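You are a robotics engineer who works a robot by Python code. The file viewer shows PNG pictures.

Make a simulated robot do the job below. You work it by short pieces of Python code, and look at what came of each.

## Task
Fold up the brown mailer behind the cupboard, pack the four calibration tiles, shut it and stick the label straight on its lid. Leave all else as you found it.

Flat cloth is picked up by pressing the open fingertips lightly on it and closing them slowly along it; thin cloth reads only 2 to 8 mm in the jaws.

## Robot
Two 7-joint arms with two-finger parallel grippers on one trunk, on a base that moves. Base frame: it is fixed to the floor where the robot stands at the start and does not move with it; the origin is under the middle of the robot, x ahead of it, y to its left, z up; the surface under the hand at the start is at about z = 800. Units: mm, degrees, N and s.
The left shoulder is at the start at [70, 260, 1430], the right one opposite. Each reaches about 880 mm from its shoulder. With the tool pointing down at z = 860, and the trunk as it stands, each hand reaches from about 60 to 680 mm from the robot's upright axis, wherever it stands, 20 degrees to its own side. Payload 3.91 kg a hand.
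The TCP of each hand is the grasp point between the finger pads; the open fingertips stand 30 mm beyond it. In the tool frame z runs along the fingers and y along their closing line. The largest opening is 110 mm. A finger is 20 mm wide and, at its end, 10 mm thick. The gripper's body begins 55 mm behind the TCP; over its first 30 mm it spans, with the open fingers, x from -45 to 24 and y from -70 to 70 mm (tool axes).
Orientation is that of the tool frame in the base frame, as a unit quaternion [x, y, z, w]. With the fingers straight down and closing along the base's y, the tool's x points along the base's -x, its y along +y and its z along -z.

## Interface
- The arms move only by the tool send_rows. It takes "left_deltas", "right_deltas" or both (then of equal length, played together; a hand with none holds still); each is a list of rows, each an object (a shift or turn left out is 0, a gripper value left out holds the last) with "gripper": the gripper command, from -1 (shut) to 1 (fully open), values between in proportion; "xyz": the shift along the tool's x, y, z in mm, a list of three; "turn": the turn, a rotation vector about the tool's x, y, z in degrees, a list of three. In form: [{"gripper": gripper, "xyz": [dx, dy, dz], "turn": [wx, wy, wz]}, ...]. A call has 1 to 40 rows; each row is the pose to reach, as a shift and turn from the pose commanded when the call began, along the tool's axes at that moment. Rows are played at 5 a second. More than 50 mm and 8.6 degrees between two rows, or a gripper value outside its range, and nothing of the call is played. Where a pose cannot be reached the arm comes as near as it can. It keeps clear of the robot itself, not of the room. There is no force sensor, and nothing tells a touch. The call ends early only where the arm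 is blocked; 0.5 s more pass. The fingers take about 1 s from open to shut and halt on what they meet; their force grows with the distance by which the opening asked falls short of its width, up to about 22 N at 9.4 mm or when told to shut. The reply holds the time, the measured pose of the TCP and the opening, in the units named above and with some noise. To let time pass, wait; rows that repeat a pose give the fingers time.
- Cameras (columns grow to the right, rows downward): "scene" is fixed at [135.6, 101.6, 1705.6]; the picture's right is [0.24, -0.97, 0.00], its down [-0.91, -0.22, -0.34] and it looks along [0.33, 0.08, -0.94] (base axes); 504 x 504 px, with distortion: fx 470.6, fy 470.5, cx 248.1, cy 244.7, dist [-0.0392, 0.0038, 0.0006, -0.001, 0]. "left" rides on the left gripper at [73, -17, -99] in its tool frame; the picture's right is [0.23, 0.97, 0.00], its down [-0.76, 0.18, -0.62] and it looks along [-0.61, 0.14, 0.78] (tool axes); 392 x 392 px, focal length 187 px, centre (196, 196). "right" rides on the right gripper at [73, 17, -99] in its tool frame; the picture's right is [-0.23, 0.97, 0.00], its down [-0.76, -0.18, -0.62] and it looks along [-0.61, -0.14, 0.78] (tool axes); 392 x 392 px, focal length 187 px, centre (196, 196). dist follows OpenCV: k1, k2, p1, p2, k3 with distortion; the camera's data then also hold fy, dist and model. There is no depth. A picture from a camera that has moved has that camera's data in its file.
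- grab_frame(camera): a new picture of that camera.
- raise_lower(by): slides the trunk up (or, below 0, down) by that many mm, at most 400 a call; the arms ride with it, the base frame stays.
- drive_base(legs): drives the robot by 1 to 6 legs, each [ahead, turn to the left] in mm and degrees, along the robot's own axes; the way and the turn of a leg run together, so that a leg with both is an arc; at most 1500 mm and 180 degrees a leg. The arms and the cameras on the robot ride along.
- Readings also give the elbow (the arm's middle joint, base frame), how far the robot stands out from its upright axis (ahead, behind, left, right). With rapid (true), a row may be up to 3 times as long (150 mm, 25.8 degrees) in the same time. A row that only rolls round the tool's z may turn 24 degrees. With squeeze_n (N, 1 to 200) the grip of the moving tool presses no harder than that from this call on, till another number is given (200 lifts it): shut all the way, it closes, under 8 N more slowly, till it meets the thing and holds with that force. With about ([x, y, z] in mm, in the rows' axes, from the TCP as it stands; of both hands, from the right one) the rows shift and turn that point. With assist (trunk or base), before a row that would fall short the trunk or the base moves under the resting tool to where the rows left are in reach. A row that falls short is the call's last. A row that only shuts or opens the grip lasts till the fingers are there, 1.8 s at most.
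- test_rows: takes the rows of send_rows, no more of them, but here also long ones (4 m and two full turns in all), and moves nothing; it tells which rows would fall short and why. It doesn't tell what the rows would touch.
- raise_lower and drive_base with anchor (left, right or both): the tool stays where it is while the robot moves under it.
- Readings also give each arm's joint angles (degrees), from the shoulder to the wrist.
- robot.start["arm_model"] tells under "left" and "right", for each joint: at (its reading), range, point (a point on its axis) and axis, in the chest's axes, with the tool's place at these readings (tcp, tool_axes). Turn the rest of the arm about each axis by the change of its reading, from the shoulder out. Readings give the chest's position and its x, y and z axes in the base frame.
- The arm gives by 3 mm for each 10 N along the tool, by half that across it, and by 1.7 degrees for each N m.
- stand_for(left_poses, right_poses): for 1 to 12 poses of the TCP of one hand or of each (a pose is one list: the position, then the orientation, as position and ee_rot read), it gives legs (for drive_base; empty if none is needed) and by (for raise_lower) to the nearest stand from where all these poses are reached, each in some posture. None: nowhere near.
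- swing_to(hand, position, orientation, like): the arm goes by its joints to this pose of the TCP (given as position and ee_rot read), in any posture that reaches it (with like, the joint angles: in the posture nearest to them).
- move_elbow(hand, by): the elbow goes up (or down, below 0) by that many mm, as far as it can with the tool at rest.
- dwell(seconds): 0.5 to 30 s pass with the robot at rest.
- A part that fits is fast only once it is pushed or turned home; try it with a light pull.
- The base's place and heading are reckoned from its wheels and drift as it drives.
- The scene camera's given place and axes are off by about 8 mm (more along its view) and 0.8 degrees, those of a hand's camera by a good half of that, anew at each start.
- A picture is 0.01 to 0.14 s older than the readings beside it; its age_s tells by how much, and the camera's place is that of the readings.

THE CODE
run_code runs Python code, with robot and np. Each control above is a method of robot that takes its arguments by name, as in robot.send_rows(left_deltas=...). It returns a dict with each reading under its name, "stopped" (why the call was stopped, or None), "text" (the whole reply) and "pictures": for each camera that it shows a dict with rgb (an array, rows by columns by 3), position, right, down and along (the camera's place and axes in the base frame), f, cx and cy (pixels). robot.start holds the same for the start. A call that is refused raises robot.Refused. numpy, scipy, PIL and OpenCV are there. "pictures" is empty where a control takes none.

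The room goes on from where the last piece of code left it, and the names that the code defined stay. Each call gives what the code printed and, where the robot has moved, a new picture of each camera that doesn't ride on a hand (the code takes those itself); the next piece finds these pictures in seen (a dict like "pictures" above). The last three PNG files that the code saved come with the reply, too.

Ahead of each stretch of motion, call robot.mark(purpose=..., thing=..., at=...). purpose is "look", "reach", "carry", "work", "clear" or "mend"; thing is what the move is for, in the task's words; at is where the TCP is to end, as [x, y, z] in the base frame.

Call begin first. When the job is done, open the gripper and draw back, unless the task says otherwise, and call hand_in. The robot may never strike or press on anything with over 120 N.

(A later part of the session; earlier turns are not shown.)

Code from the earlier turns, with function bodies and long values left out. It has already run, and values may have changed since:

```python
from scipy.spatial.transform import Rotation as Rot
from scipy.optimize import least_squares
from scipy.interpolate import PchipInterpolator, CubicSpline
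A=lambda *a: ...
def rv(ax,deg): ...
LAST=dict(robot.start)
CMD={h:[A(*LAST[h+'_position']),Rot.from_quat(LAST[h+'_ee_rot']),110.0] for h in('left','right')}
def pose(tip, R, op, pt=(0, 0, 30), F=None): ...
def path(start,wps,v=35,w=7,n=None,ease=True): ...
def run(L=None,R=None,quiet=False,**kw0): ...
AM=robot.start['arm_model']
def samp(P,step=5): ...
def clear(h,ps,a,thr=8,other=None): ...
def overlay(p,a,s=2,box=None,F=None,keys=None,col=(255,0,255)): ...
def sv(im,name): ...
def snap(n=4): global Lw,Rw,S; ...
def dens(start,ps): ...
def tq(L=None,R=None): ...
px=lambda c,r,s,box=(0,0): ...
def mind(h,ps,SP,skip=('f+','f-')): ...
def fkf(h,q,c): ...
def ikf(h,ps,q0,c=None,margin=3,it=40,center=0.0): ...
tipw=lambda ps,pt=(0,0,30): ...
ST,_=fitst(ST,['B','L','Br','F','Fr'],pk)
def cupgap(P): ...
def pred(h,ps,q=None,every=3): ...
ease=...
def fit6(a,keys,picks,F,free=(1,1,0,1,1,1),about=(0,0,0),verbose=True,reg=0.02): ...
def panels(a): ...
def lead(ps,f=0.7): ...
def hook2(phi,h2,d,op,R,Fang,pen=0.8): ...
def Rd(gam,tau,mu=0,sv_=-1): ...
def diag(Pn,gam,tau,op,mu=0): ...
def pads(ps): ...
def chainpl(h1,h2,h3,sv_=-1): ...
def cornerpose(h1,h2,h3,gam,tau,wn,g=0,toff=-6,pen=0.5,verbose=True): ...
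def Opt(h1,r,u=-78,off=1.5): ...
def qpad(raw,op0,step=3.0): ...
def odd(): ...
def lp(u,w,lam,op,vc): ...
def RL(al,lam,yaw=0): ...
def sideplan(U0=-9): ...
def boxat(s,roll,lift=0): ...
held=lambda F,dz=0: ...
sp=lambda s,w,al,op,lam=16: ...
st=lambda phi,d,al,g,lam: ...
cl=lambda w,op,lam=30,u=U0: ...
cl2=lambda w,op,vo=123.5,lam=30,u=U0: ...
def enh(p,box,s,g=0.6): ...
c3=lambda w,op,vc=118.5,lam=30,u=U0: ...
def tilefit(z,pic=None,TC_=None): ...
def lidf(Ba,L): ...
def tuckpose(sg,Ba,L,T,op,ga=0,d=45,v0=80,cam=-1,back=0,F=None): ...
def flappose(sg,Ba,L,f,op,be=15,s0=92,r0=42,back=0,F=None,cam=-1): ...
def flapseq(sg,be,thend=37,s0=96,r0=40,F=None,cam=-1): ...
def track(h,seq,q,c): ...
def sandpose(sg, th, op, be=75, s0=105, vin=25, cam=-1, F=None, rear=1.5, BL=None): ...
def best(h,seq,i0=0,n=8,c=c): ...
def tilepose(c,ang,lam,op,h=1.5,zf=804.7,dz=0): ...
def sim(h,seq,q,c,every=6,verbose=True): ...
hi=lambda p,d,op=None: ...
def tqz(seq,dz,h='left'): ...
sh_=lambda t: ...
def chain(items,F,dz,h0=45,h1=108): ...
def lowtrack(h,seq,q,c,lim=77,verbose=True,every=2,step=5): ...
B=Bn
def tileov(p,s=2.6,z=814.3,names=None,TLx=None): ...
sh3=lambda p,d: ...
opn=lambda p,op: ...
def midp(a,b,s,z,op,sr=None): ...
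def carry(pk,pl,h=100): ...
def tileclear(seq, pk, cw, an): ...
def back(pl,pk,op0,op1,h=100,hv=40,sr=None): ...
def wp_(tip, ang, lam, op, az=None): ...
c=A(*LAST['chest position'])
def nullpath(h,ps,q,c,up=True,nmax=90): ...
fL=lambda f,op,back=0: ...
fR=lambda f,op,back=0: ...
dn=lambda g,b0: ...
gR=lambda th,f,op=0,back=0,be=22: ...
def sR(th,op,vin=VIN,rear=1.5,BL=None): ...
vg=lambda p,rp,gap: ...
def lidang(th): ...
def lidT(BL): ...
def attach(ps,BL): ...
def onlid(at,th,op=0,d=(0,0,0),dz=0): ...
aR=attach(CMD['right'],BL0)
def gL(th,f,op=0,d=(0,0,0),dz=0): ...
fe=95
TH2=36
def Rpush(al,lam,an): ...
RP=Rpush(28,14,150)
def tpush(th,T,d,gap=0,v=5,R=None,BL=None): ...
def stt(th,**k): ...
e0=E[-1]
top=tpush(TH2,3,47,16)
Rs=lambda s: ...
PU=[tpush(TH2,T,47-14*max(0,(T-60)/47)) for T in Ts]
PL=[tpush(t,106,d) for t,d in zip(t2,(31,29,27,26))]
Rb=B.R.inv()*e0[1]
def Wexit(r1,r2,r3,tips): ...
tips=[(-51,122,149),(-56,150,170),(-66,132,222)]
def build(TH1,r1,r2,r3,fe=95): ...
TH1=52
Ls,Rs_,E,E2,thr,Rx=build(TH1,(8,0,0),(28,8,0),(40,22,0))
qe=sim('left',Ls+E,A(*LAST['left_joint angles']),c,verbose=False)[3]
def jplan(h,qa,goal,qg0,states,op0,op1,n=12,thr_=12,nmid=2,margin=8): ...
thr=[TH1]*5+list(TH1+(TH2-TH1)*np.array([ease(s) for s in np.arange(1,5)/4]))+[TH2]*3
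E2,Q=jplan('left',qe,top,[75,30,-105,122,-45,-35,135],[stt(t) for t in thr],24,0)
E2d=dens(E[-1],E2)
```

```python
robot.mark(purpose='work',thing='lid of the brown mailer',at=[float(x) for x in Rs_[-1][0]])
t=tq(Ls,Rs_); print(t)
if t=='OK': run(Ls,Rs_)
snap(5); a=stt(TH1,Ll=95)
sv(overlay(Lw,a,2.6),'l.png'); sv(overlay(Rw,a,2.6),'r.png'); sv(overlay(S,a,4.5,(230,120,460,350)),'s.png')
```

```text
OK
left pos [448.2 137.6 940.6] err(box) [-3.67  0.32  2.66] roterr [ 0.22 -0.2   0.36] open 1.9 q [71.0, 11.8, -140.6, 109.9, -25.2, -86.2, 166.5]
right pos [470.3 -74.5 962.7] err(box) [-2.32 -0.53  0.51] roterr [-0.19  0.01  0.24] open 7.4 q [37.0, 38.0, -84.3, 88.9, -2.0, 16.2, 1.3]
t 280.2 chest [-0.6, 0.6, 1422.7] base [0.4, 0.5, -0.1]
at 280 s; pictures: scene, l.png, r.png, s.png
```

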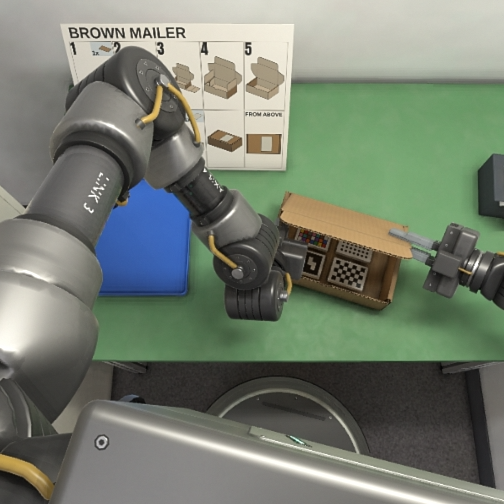

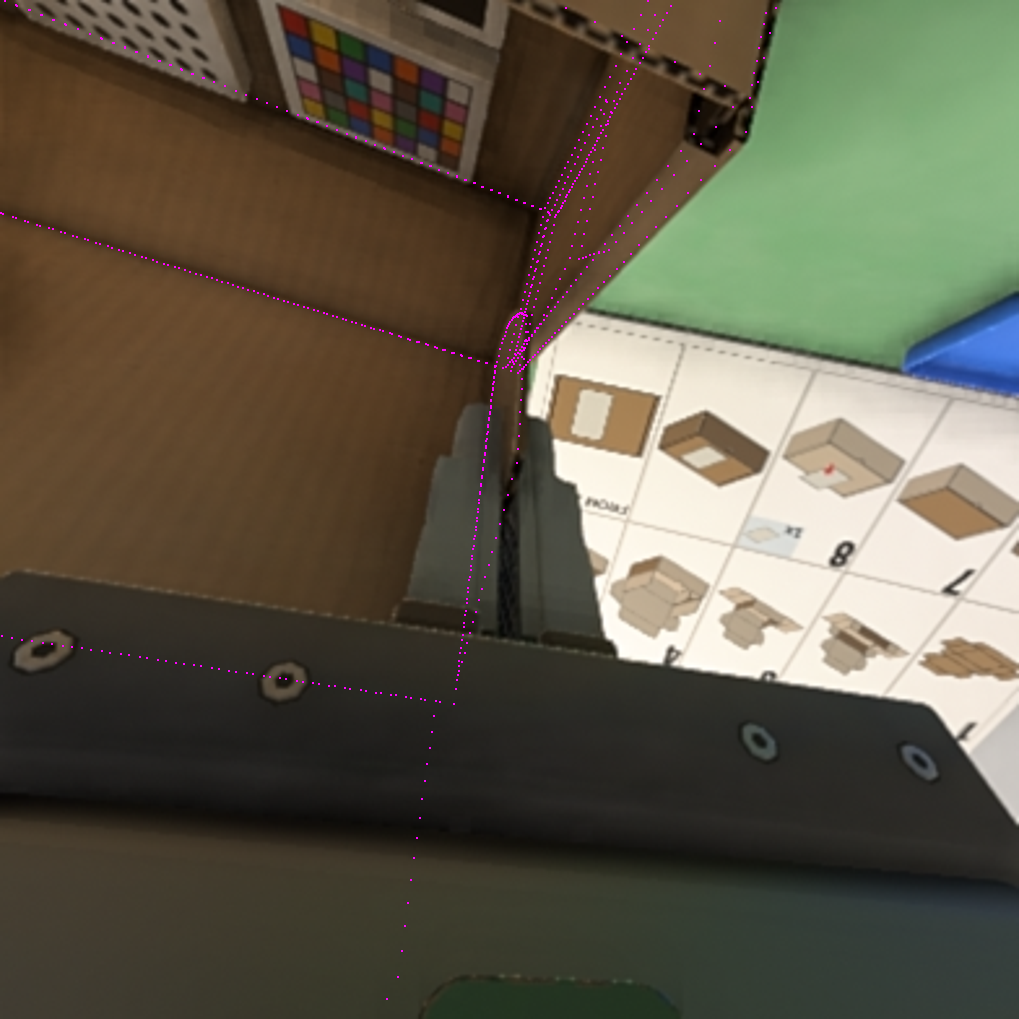

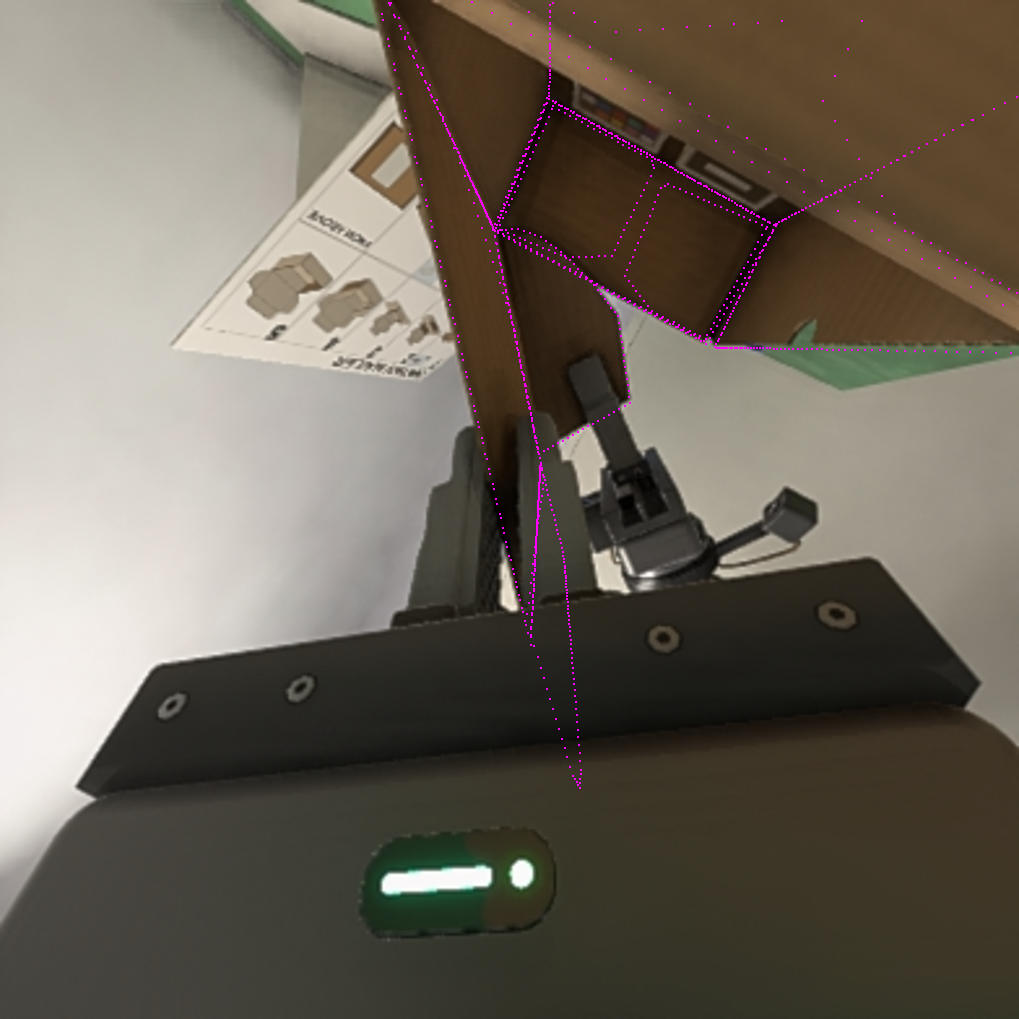

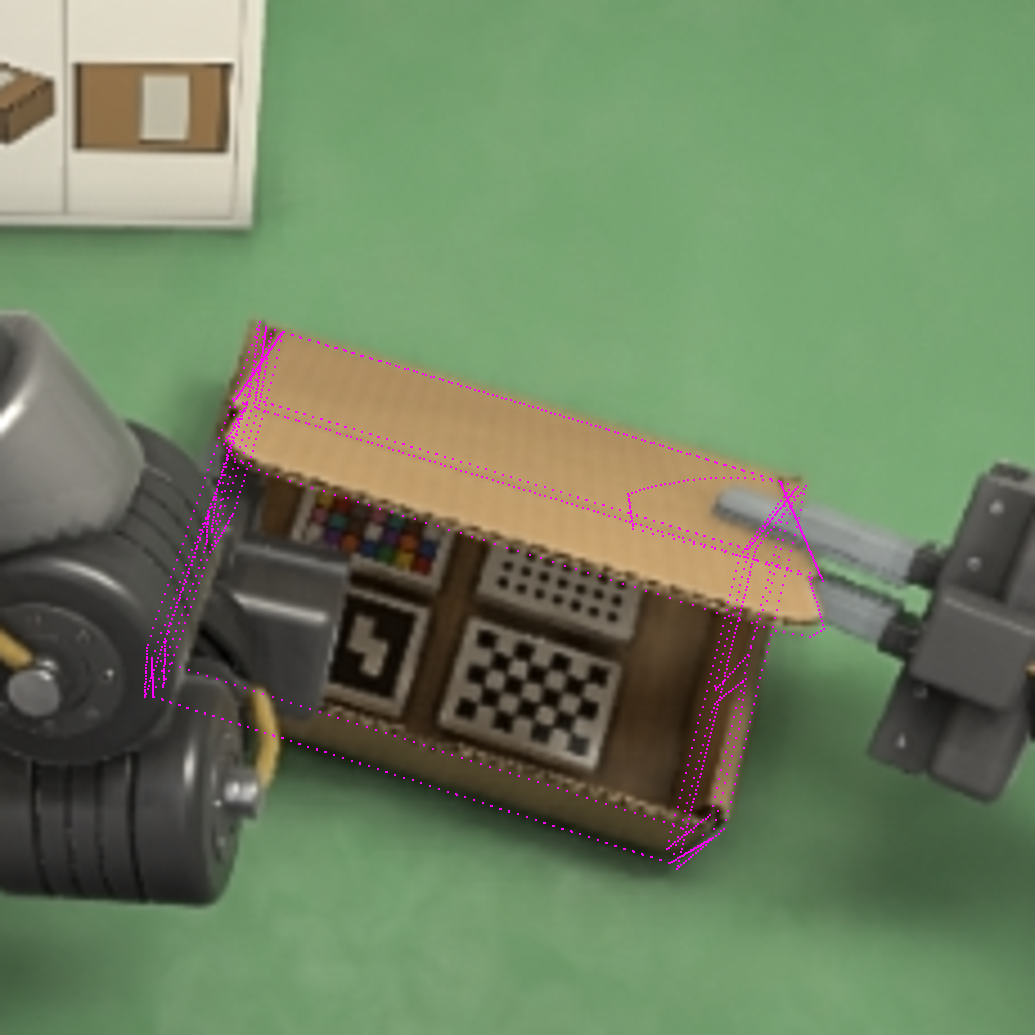

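```python
E=[gL(TH1,fe,16),gL(TH1,fe,20,(20,3,6)),gL(TH1,fe,20,(46,6,13))]
qe=sim('left',E,A(*LAST['left_joint angles']),c,verbose=False)[3]; print(qe.round())
thr=[TH1]*4+list(TH1+(TH2-TH1)*np.array([ease(s) for s in np.arange(1,5)/4]))+[TH2]*4
top=tpush(TH2,2,47,18)
E2,Q=jplan('left',qe,top,[75,30,-105,122,-45,-35,135],[stt(t,T=1) for t in thr],20,0,thr_=18)
prev=E[-1]; tp=TH1
for p_,q,t in zip(E2,Q,thr):
    m=[(prev[0]+p_[0])/2,prev[1]*Rot.from_rotvec((prev[1].inv()*p_[1]).as_rotvec()/2),p_[2]]
    print(round(t),q.round(),B.b(tipw(p_,(0,0,30))).round(),round(np.degrees((prev[1].inv()*p_[1]).magnitude()),1),clear('left',m,stt((t+tp)/2),13),clear('left',p_,stt(t),13)); prev=p_; tp=t
E2d=dens(E[-1],E2); print(len(E2d))
print(tq(E+E2d+PU+PL))
```

```text
[  69.   17. -137.  119.  -24.  -94.  161.]
52 [  74.   22. -138.  120.  -23.  -80.  155.] [-35. 135. 140.] 8.6 ['f-/Ll -2'] ['f-/Ll 5']
52 [  79.   27. -138.  121.  -21.  -66.  149.] [-33. 154. 141.] 8.9 [] []
52 [  83.   32. -139.  122.  -20.  -54.  143.] [-38. 167. 148.] 7.8 ['body/T 10'] ['body/T 10']
52 [  85.   35. -139.  123.  -20.  -48.  140.] [-47. 170. 155.] 4.9 [] []
49 [  84.   35. -137.  124.  -21.  -50.  140.] [-55. 163. 157.] 0.5 [] []
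44 [  79.   34. -132.  126.  -24.  -60.  141.] [-58. 150. 159.] 4.9 [] []
39 [  73.   34. -125.  127.  -29.  -70.  141.] [-51. 136. 170.] 6.1 [] []
36 [  72.   33. -119.  128.  -33.  -72.  141.] [-36. 120. 188.] 3.4 [] []
36 [  72.   32. -115.  127.  -36.  -66.  141.] [-29.  93. 197.] 5.0 [] []
36 [  72.   31. -112.  126.  -39.  -56.  140.] [-35.  59. 199.] 8.7 [] []
36 [  73.   29. -109.  124.  -41.  -44.  138.] [-49.  28. 202.] 10.3 [] []
36 [  75.   28. -107.  122.  -43.  -33.  137.] [-66.   5. 210.] 9.8 [] []
17
OK
at 280 s; pictures: scene
```

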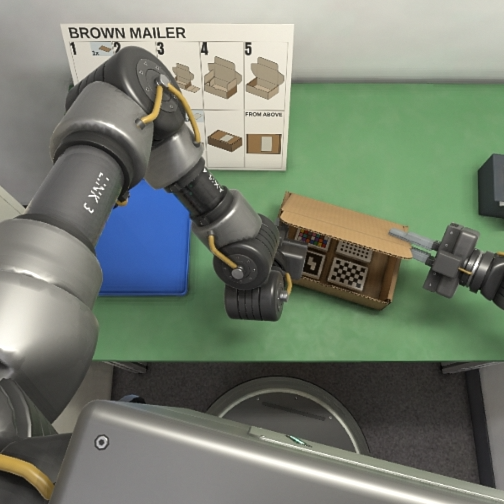

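```python
Rb_=lambda p:B.R.inv()*p[1]
Rmid=lambda a,b,s:B.R.inv()*a[1]*Rot.from_rotvec((a[1].inv()*b[1]).as_rotvec()*s)
print(B.b(tipw(E[-1],(0,0,30))).round(),np.degrees((E2[2][1].inv()*top[1]).magnitude()))
W=[pose((-47,134,147),Rb_(E2[0]),18),pose((-46,158,153),Rb_(E2[1]),10),pose((-48,168,170),Rb_(E2[2]),0),pose((-58,140,215),Rmid(E2[2],top,0.5),0),pose((-67,70,224),Rmid(E2[2],top,0.9),0),top]
E3=path(E[-1],W,v=38,w=8.3,ease=False); n=len(E3)
thr=[TH1]*4+list(TH1+(TH2-TH1)*np.array([ease(s) for s in np.arange(1,5)/4])); thr+=[TH2]*(n-len(thr))
prev=E[-1]; tp=TH1
for p_,t in zip(E3,thr):
    m=[(prev[0]+p_[0])/2,prev[1]*Rot.from_rotvec((prev[1].inv()*p_[1]).as_rotvec()/2),p_[2]]
    print(round(t),B.b(tipw(p_,(0,0,30))).round(),round(np.degrees((prev[1].inv()*p_[1]).magnitude()),1),clear('left',m,stt((t+tp)/2,T=1),13),clear('left',p_,stt(t,T=1),13)); prev=p_; tp=t
Rx=[onlid(aR,t,dz=-2) for t in [TH1]*3+thr]
print(tq(E+E3+PU+PL,Rx)); pred('left',E+E3)
```

```text
[-44. 113. 146.] 28.899679270961922
52 [-47. 132. 147.] 7.6 ['f-/Ll 4'] ['f-/Ll 6']
52 [-46. 153. 151.] 7.6 [] []
52 [-47. 167. 164.] 7.6 [] []
52 [-51. 162. 188.] 7.3 [] []
49 [-57. 144. 213.] 7.6 [] []
44 [-62. 115. 220.] 6.4 [] ['f+/T 13', 'f-/T 6']
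39 [-67.  74. 224.] 6.0 ['f+/T 10', 'f-/T 9'] []
36 [-67.  39. 221.] 2.1 [] []
36 [-66.   5. 210.] 1.5 [] []
OK
   0 [  72.   11. -141.  110.  -24.  -85.  166.] [ 418.  317. 1283.] 0.0
   3 [  71.   23. -133.  122.  -26.  -84.  154.] [ 400.  391. 1289.] 0.0
   6 [  85.   38. -131.  128.  -29.  -50.  142.] [ 379.  475. 1377.] 0.0
   9 [  88.   34. -124.  128.  -30.  -32.  136.] [ 395.  453. 1392.] 0.0
   11 [  84.   24. -120.  122.  -32.  -32.  139.] [ 422.  391. 1369.] 0.0
  min cupboard gap 115 max err 0.0
at 280 s; pictures: scene
```

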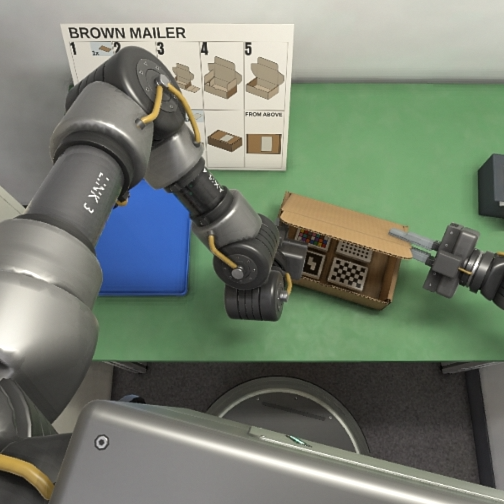

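```python
E=[gL(TH1,fe,16),gL(TH1,fe,20,(22,3,6)),gL(TH1,fe,20,(51,6,14))]
W=[pose((-52,134,151),Rb_(E2[0]),16),pose((-49,160,157),Rb_(E2[1]),8),pose((-50,170,172),Rb_(E2[2]),0),pose((-58,146,217),Rmid(E2[2],top,0.5),0),pose((-66,76,228),Rmid(E2[2],top,0.9),0),top]
E3=path(E[-1],W,v=38,w=8.3,ease=False); n=len(E3)
thr=[TH1]*3+[48,43,38.5]; thr+=[TH2]*(n-len(thr))
prev=E[-1]; tp=TH1
for p_,t in zip(E3,thr):
    m=[(prev[0]+p_[0])/2,prev[1]*Rot.from_rotvec((prev[1].inv()*p_[1]).as_rotvec()/2),p_[2]]
    print(round(t),B.b(tipw(p_,(0,0,30))).round(),clear('left',m,stt((t+tp)/2,T=1),13),clear('left',p_,stt(t,T=1),13)); prev=p_; tp=t
Rx=[onlid(aR,t,dz=-2) for t in [TH1]*3+thr]
t=tq(E+E3+PU+PL,Rx); print(t)
if t=='OK':
    robot.mark(purpose='reach',thing='tuck flap of the lid',at=[float(x) for x in top[0]])
    run(E+E3,Rx); print(LAST['left_elbow'])
    snap(5); a=stt(TH2,T=1)
    sv(overlay(Lw,a,2.6),'l.png'); sv(overlay(Rw,a,2.6),'r.png'); sv(overlay(S,a,4.5,(230,120,460,350)),'s.png')
```

```text
52 [-52. 132. 151.] ['f-/Ll 10'] ['f-/Ll 12']
52 [-49. 156. 155.] [] []
52 [-49. 169. 168.] [] []
48 [-52. 164. 192.] [] []
43 [-58. 148. 216.] [] []
38 [-62. 117. 224.] [] []
36 [-66.  75. 228.] [] []
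36 [-67.  40. 223.] [] []
36 [-66.   5. 210.] [] []
OK
left pos [ 400.    52.  1040.9] err(box) [-0.78 -1.63  1.84] roterr [ 0.27  0.21 -0.05] open 0.0 q [78.9, 26.0, -111.7, 122.9, -40.3, -32.3, 139.4]
right pos [450.1 -70.2 942.3] err(box) [-1.55  2.11  1.89] roterr [ 0.25 -0.14 -0.29] open 7.4 q [31.6, 37.0, -86.0, 87.6, 8.0, 17.8, -16.3]
t 283.1 chest [-0.1, 0.1, 1420.7] base [0.4, 0.5, -0.1]
[415.8, 400.8, 1343.0]
at 283 s; pictures: scene, l.png, r.png, s.png
```

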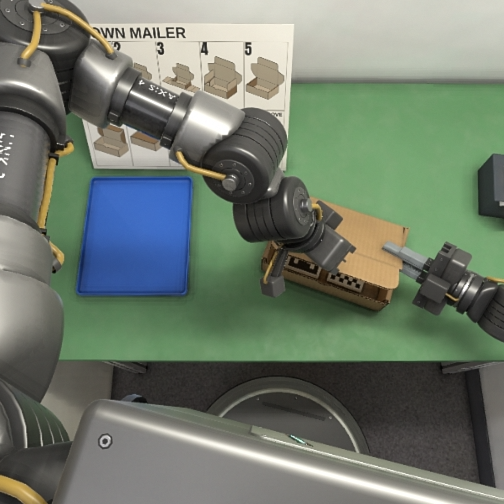

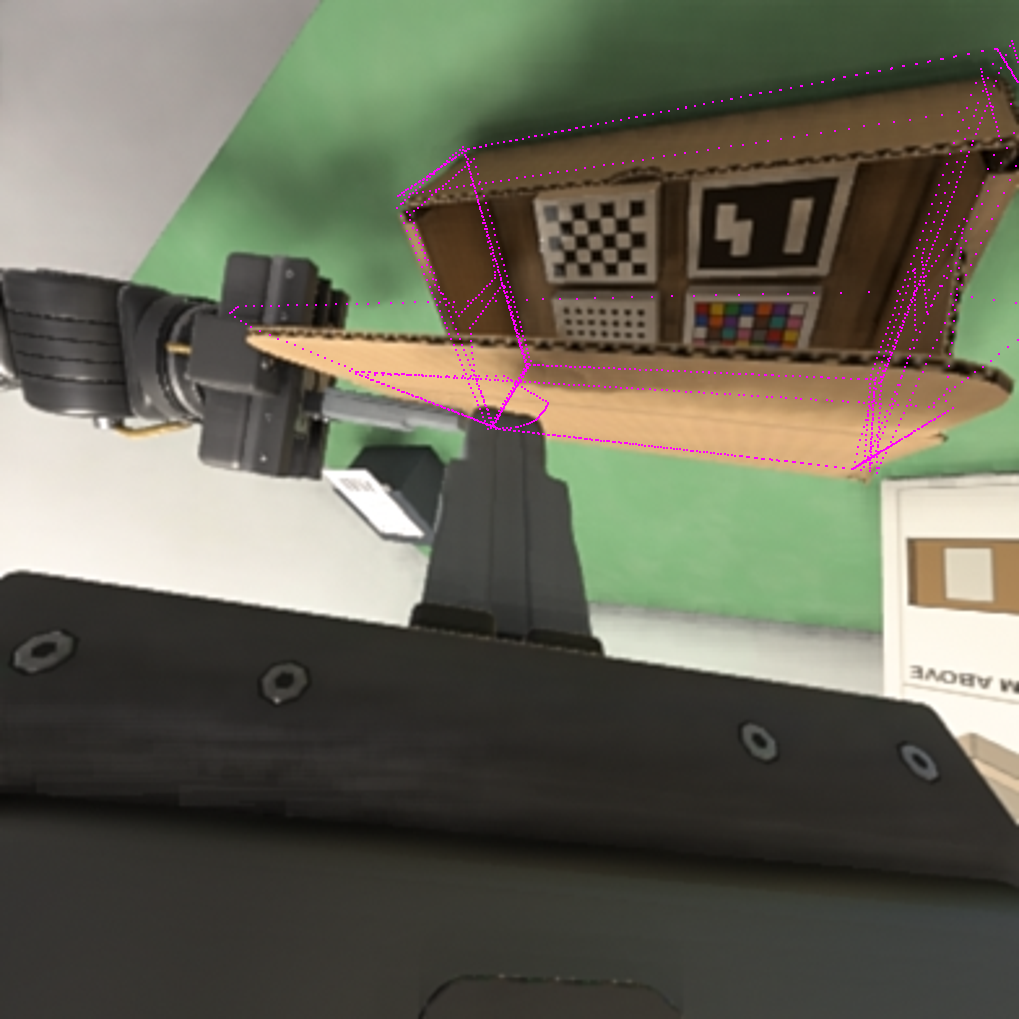

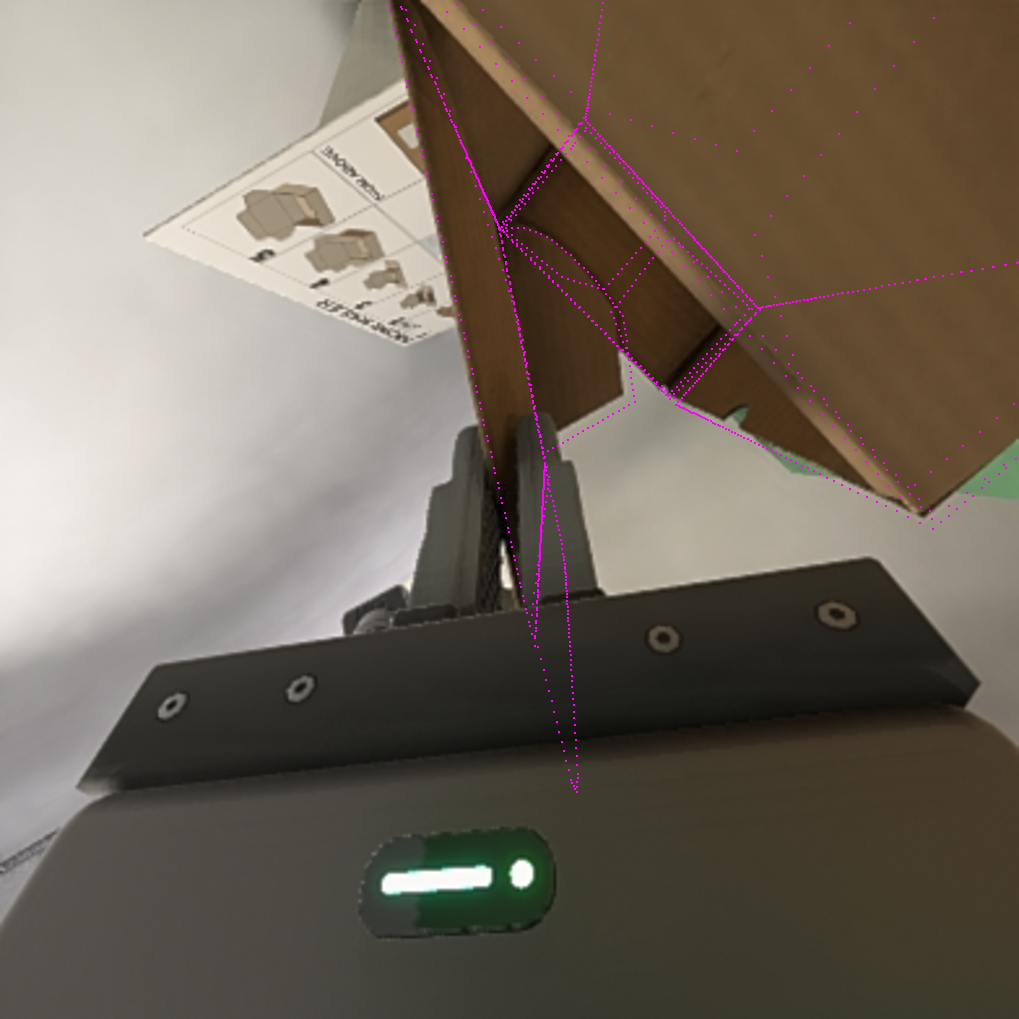

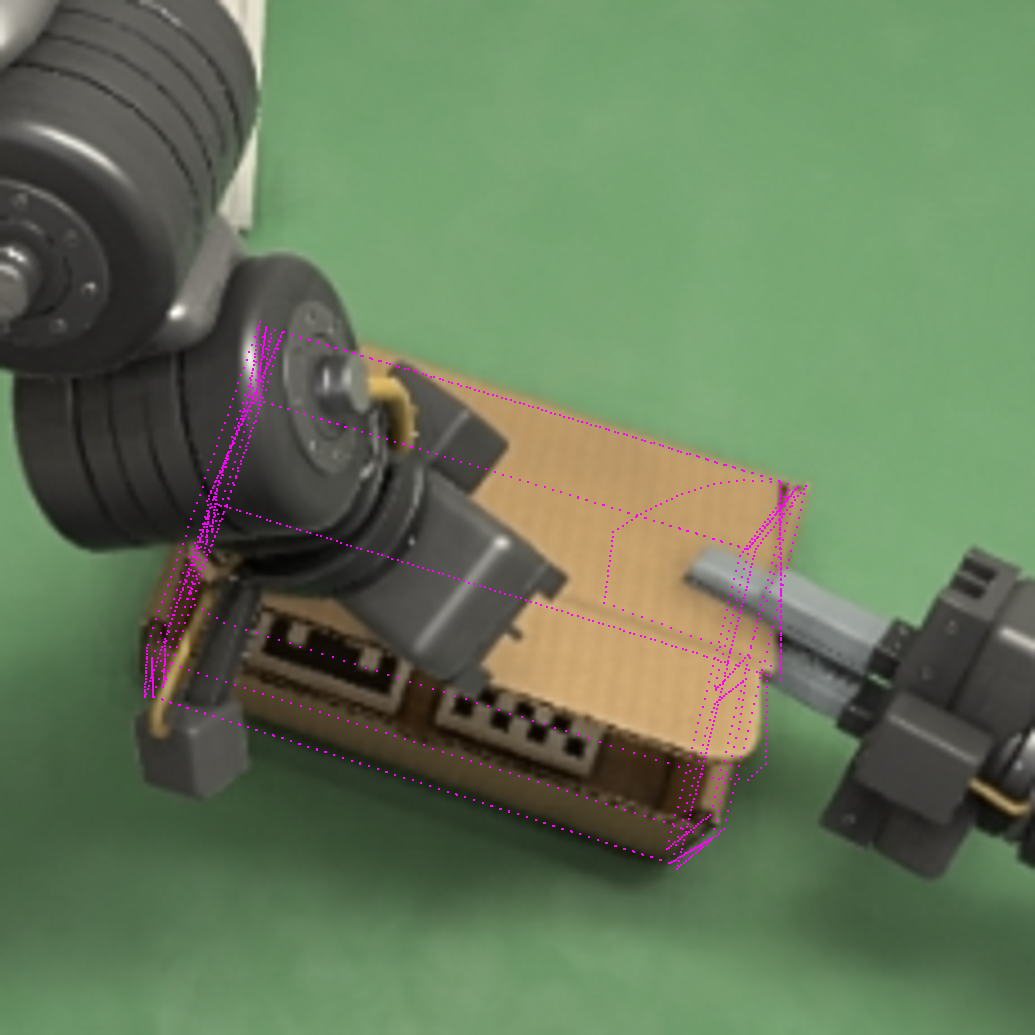

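```python
bs=(230,120)
P=[(Lw,px(402,209,2.6),'F',1),(Lw,px(720,174,2.6),'F',(1,2)),(Lw,px(950,149,2.6),'F',(1,2)),(Lw,px(800,104,2.6),'F',(0,3)),(Lw,px(560,139,2.6),'F',(0,3)),
   (Lw,px(400,335,2.6),'T',(3,4)),(Lw,px(800,353,2.6),'T',(3,4)),(Lw,px(943,437,2.6),'L',2),(Lw,px(862,477,2.6),'L',3),
   (S,px(783,484,4.5,bs),'L',0),(S,px(500,392,4.5,bs),'L',(0,3)),(S,px(600,608,4.5,bs),'L',(1,2)),(S,px(700,637,4.5,bs),'L',(1,2)),(S,px(560,710,4.5,bs),'T',(3,4)),(S,px(500,752,4.5,bs),'F',(1,2)),
   (Rw,px(621,393,2.6),'Ll',7),(Rw,px(922,515,2.6),'F',1)]
a2,F2=fit6(a,['F','L','T'],P,B,free=(1,1,1,1,1,1),about=(0,0,0),reg=0.1)
sv(overlay(Lw,a2,2.6,F=F2),'l.png'); sv(overlay(Rw,a2,2.6,F=F2),'r.png'); sv(overlay(S,a2,4.5,(230,120,460,350),F2),'s.png')
```

```text
{'F': 83.9, 'L': 55.8, 'T': 0.2} d [ 3.06  4.51  0.59  1.67  3.14 -0.49] res [ 1.4 -1.  -0.3 -0.1 -1.2 -0.2 -0.4 -0.1 -0.6  0.  -3.5  0.2 -1.8 -2.2  1.4  0.6 -0.1  1.3 -0.1  1.1  0.8 -2.4 -0. ]
at 283 s; pictures: l.png, r.png, s.png
```

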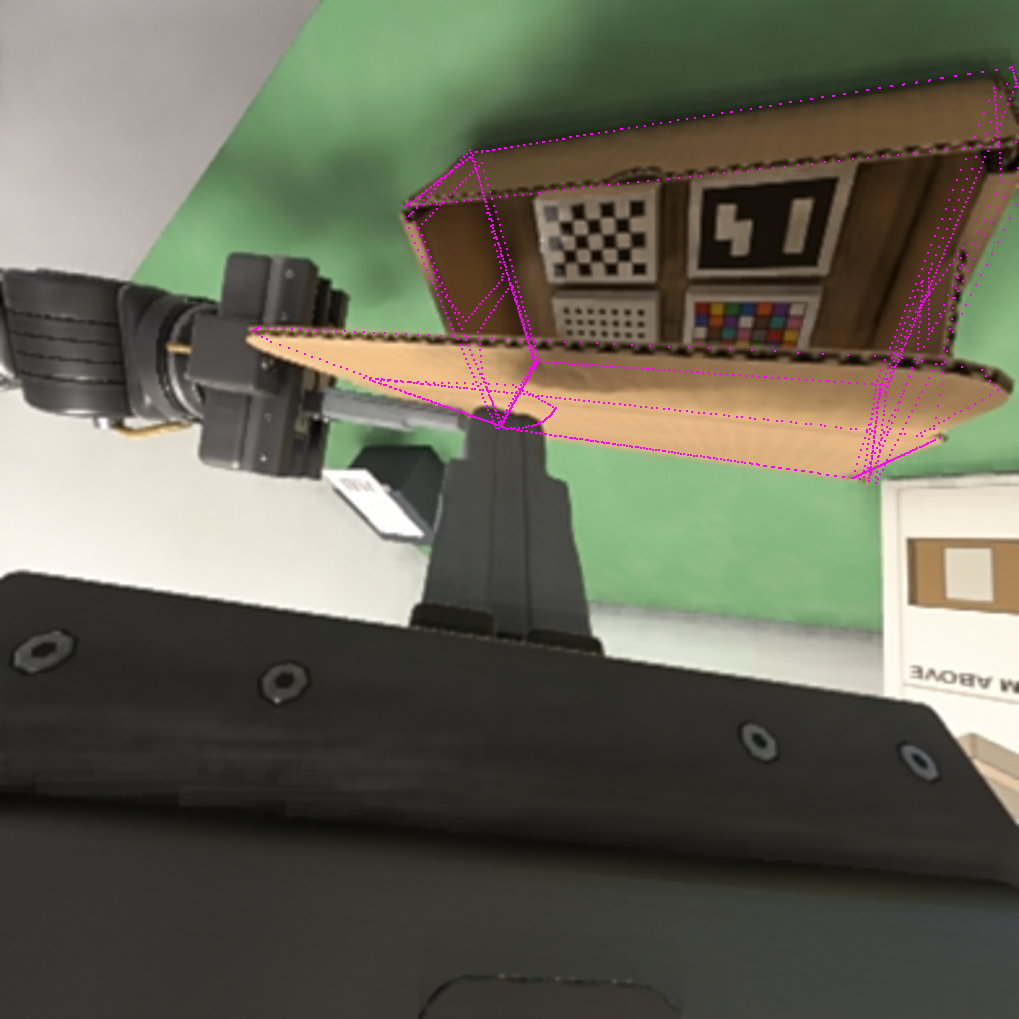

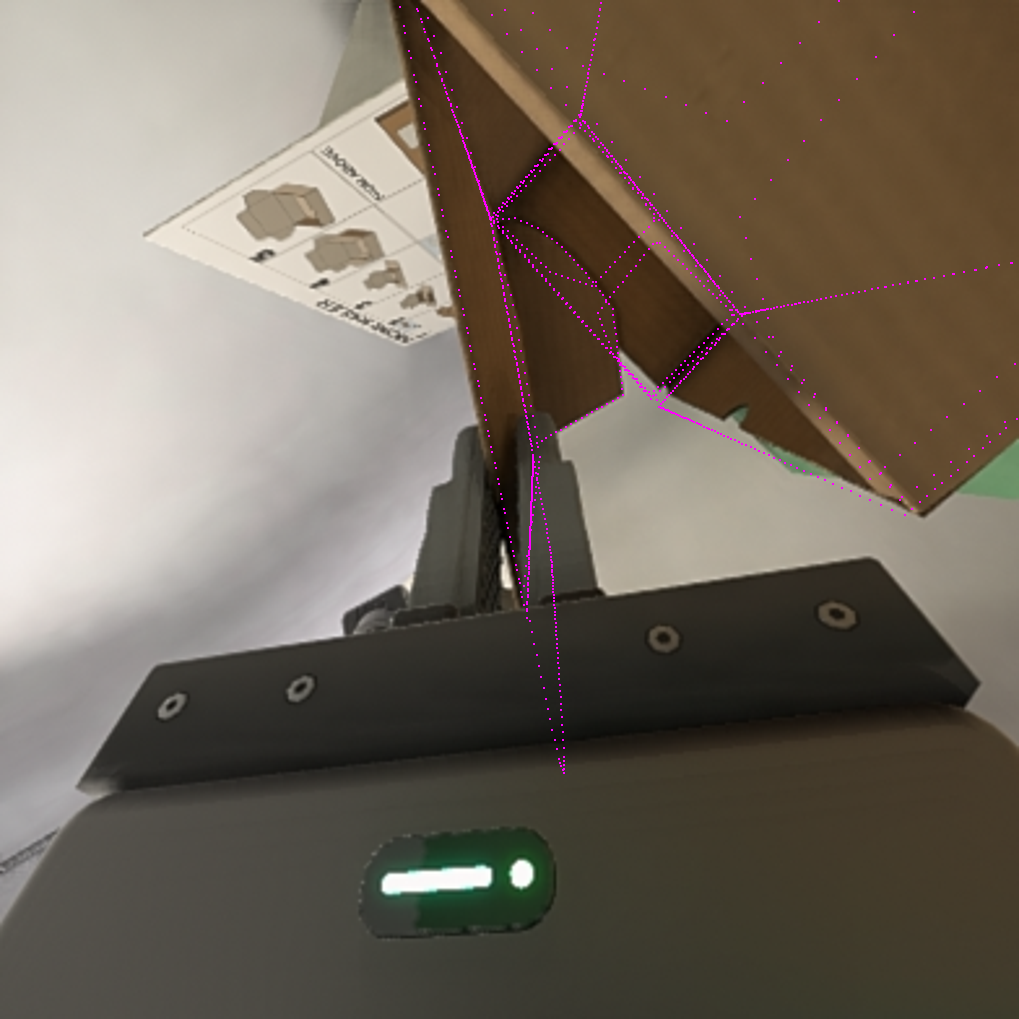

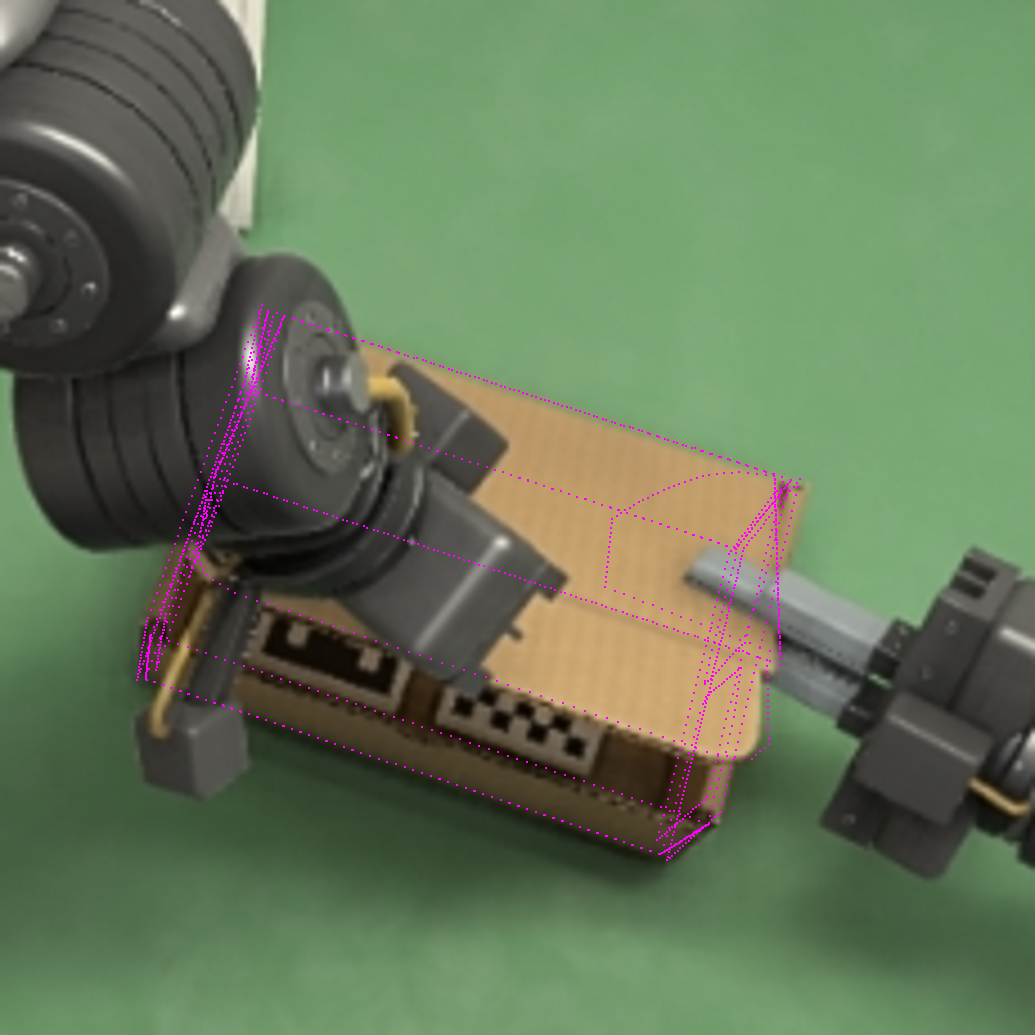

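```python
a2,F2=fit6(a,['F','L','T'],P,B,free=(1,1,0,0,0,1),about=(0,0,0),reg=0.05)
sv(overlay(Lw,a2,2.6,F=F2),'l.png'); sv(overlay(Rw,a2,2.6,F=F2),'r.png'); sv(overlay(S,a2,4.5,(230,120,460,350),F2),'s.png')
a3,F3=fit6(a,['F','L','T'],P[9:],B,free=(1,1,0,0,0,1),about=(0,0,0),reg=0.05)
a4,F4=fit6(a,['F','L','T'],P[:9],B,free=(1,1,0,0,0,1),about=(0,0,0),reg=0.05)
```

```text
{'F': 86.7, 'L': 52.8, 'T': 0.3} d [ 5.12  1.38  0.    0.    0.   -1.1 ] res [ 2.2 -1.3 -0.6 -0.4 -0.6  0.3  0.1 -0.5  1.1  0.1 -4.8 -0.2 -0.3 -1.9  1.4  0.4 -0.3  0.8 -0.1  1.4  1.6 -1.7 -1.2]
{'F': 86.9, 'L': 52.6, 'T': 1.5} d [ 4.76 -0.09  0.    0.    0.   -2.19] res [ 0.7 -0.4  1.4  0.1 -1.   0.  -0.4 -0.1  0.7 -1.   0.2]
{'F': 87.2, 'L': 52.4, 'T': 1.0} d [ 5.17  1.97  0.    0.    0.   -0.4 ] res [ 2.6  0.4 -0.2 -0.9 -1.1  1.1  0.8 -0.8  1.3  0.1 -3.4 -0.7]
at 283 s; pictures: l.png, r.png, s.png
```

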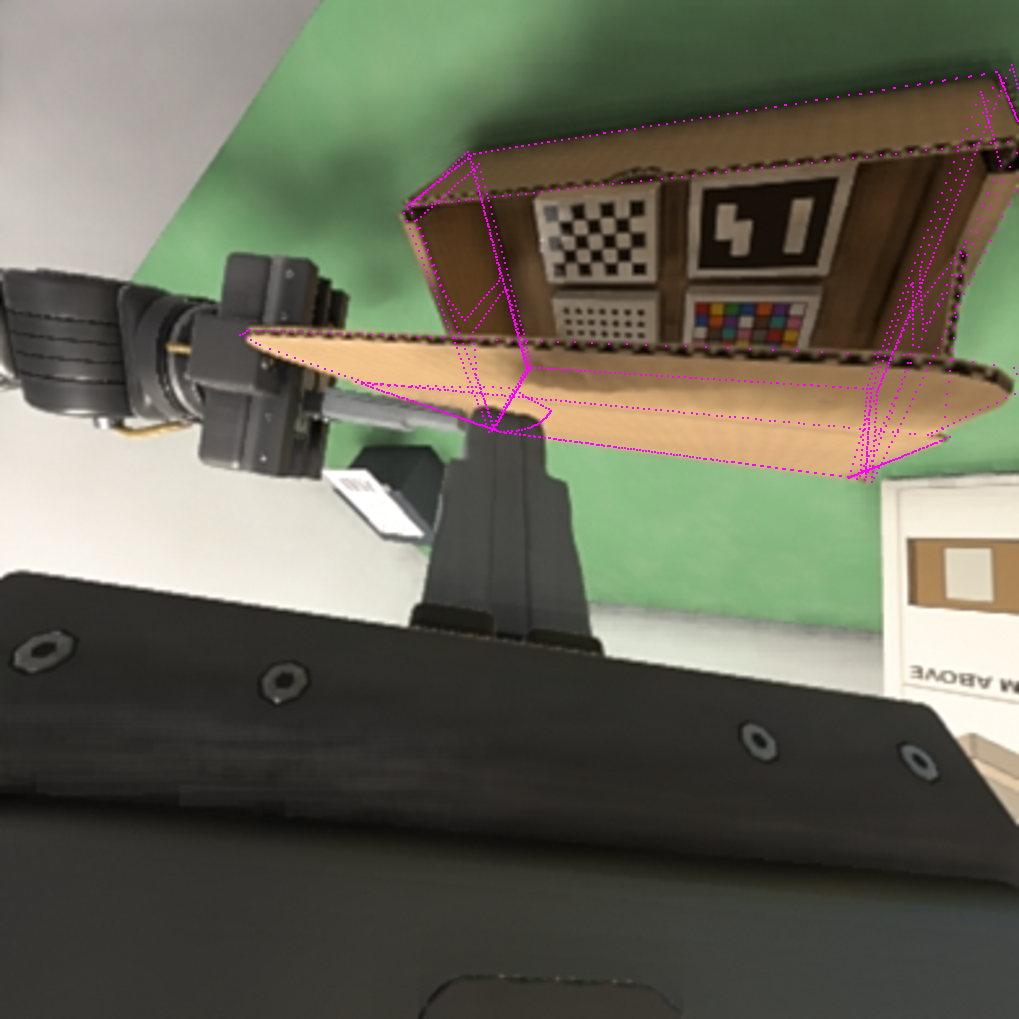

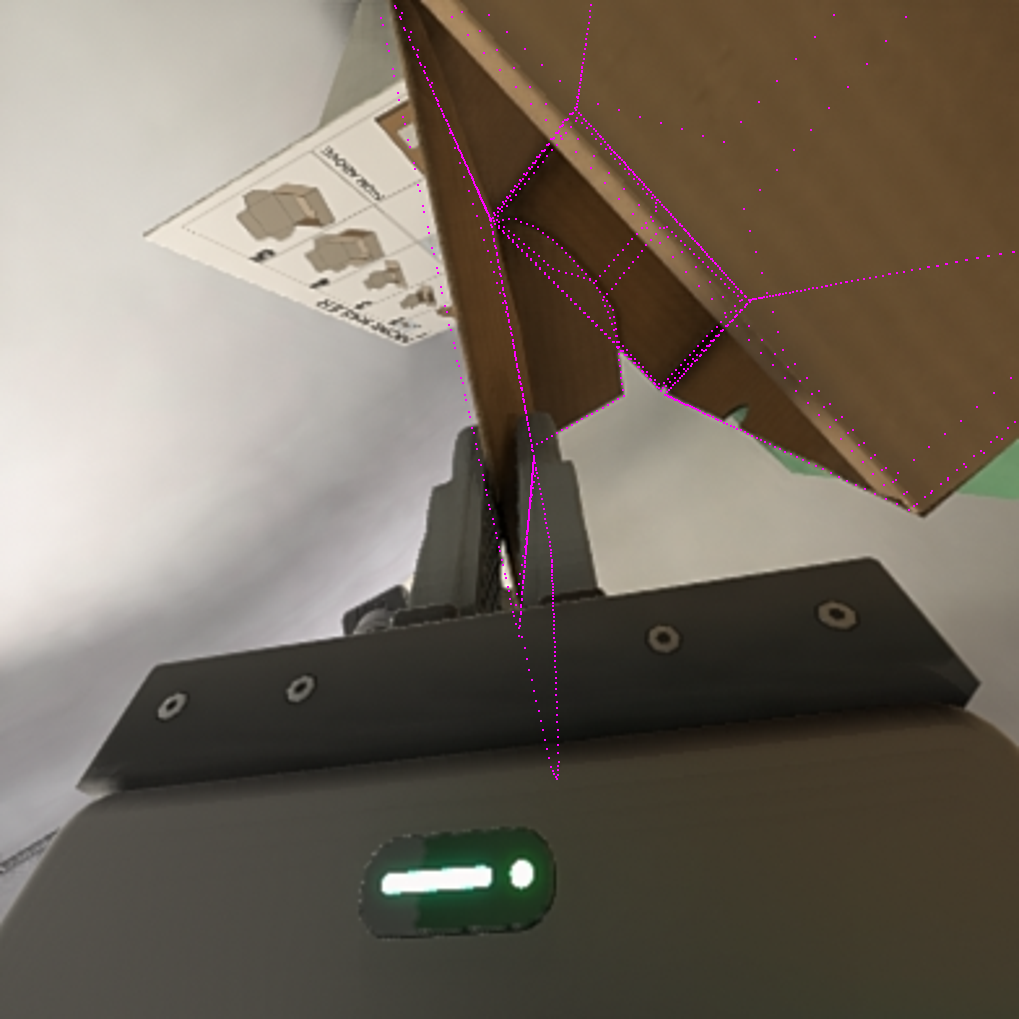

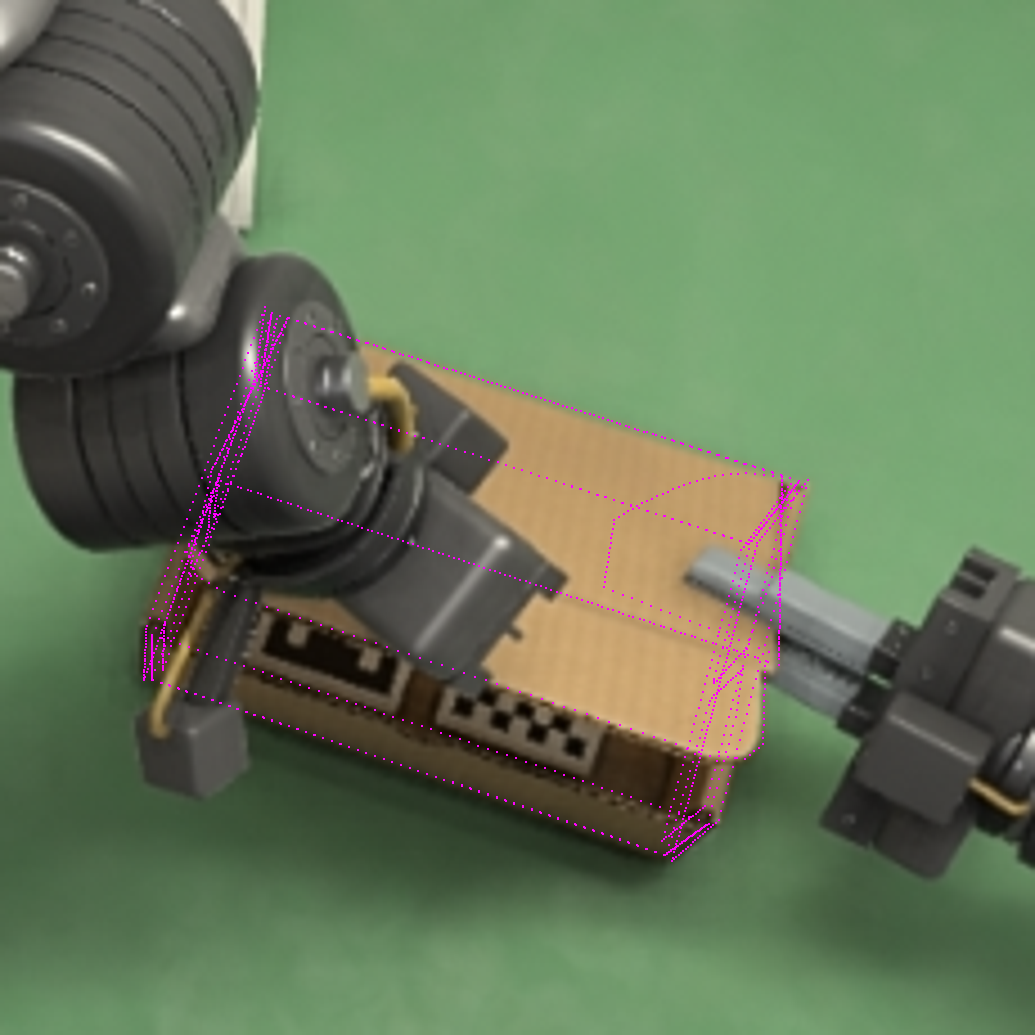

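```python
B=F2; ST.update(F=86.8); TH2=36.9
aR=attach(CMD['right'],lidang(TH2))
oL=B.R.apply((1.2,0.5,-1.8))
Ts=[2+105*ease(s) for s in np.arange(0,11)/10]
vs=[-8,-16]+[-20]*9
PU=[tpush(TH2,T,46-12*max(0,(T-60)/47),v=v_) for T,v_ in zip(Ts,vs)]
t=tq(PU); print(t)
robot.mark(purpose='work',thing='tuck flap of the lid',at=[float(x) for x in PU[-1][0]])
if t=='OK': run(PU)
snap(5); a=stt(TH2,T=107)
sv(overlay(Lw,a,2.6),'l.png'); sv(overlay(Rw,a,2.6),'r.png'); sv(overlay(S,a,4.5,(230,120,460,350)),'s.png')
```

```text
OK
left pos [398.6  33.6 966. ] err(box) [-5.2   1.53  1.77] roterr [ 0.24  0.33 -0.07] open 0.0 q [69.3, 23.0, -114.0, 111.5, -31.2, -32.7, 126.3]
right pos [452.2 -72.7 941. ] err(box) [ 0.75 -0.19  0.59] roterr [-0.07 -0.53 -0.6 ] open 7.4 q [31.5, 36.9, -85.9, 87.3, 8.4, 17.6, -16.7]
t 285.7 chest [1.1, -0.1, 1423.7] base [0.4, 0.5, -0.1]
at 286 s; pictures: scene, l.png, r.png, s.png
```

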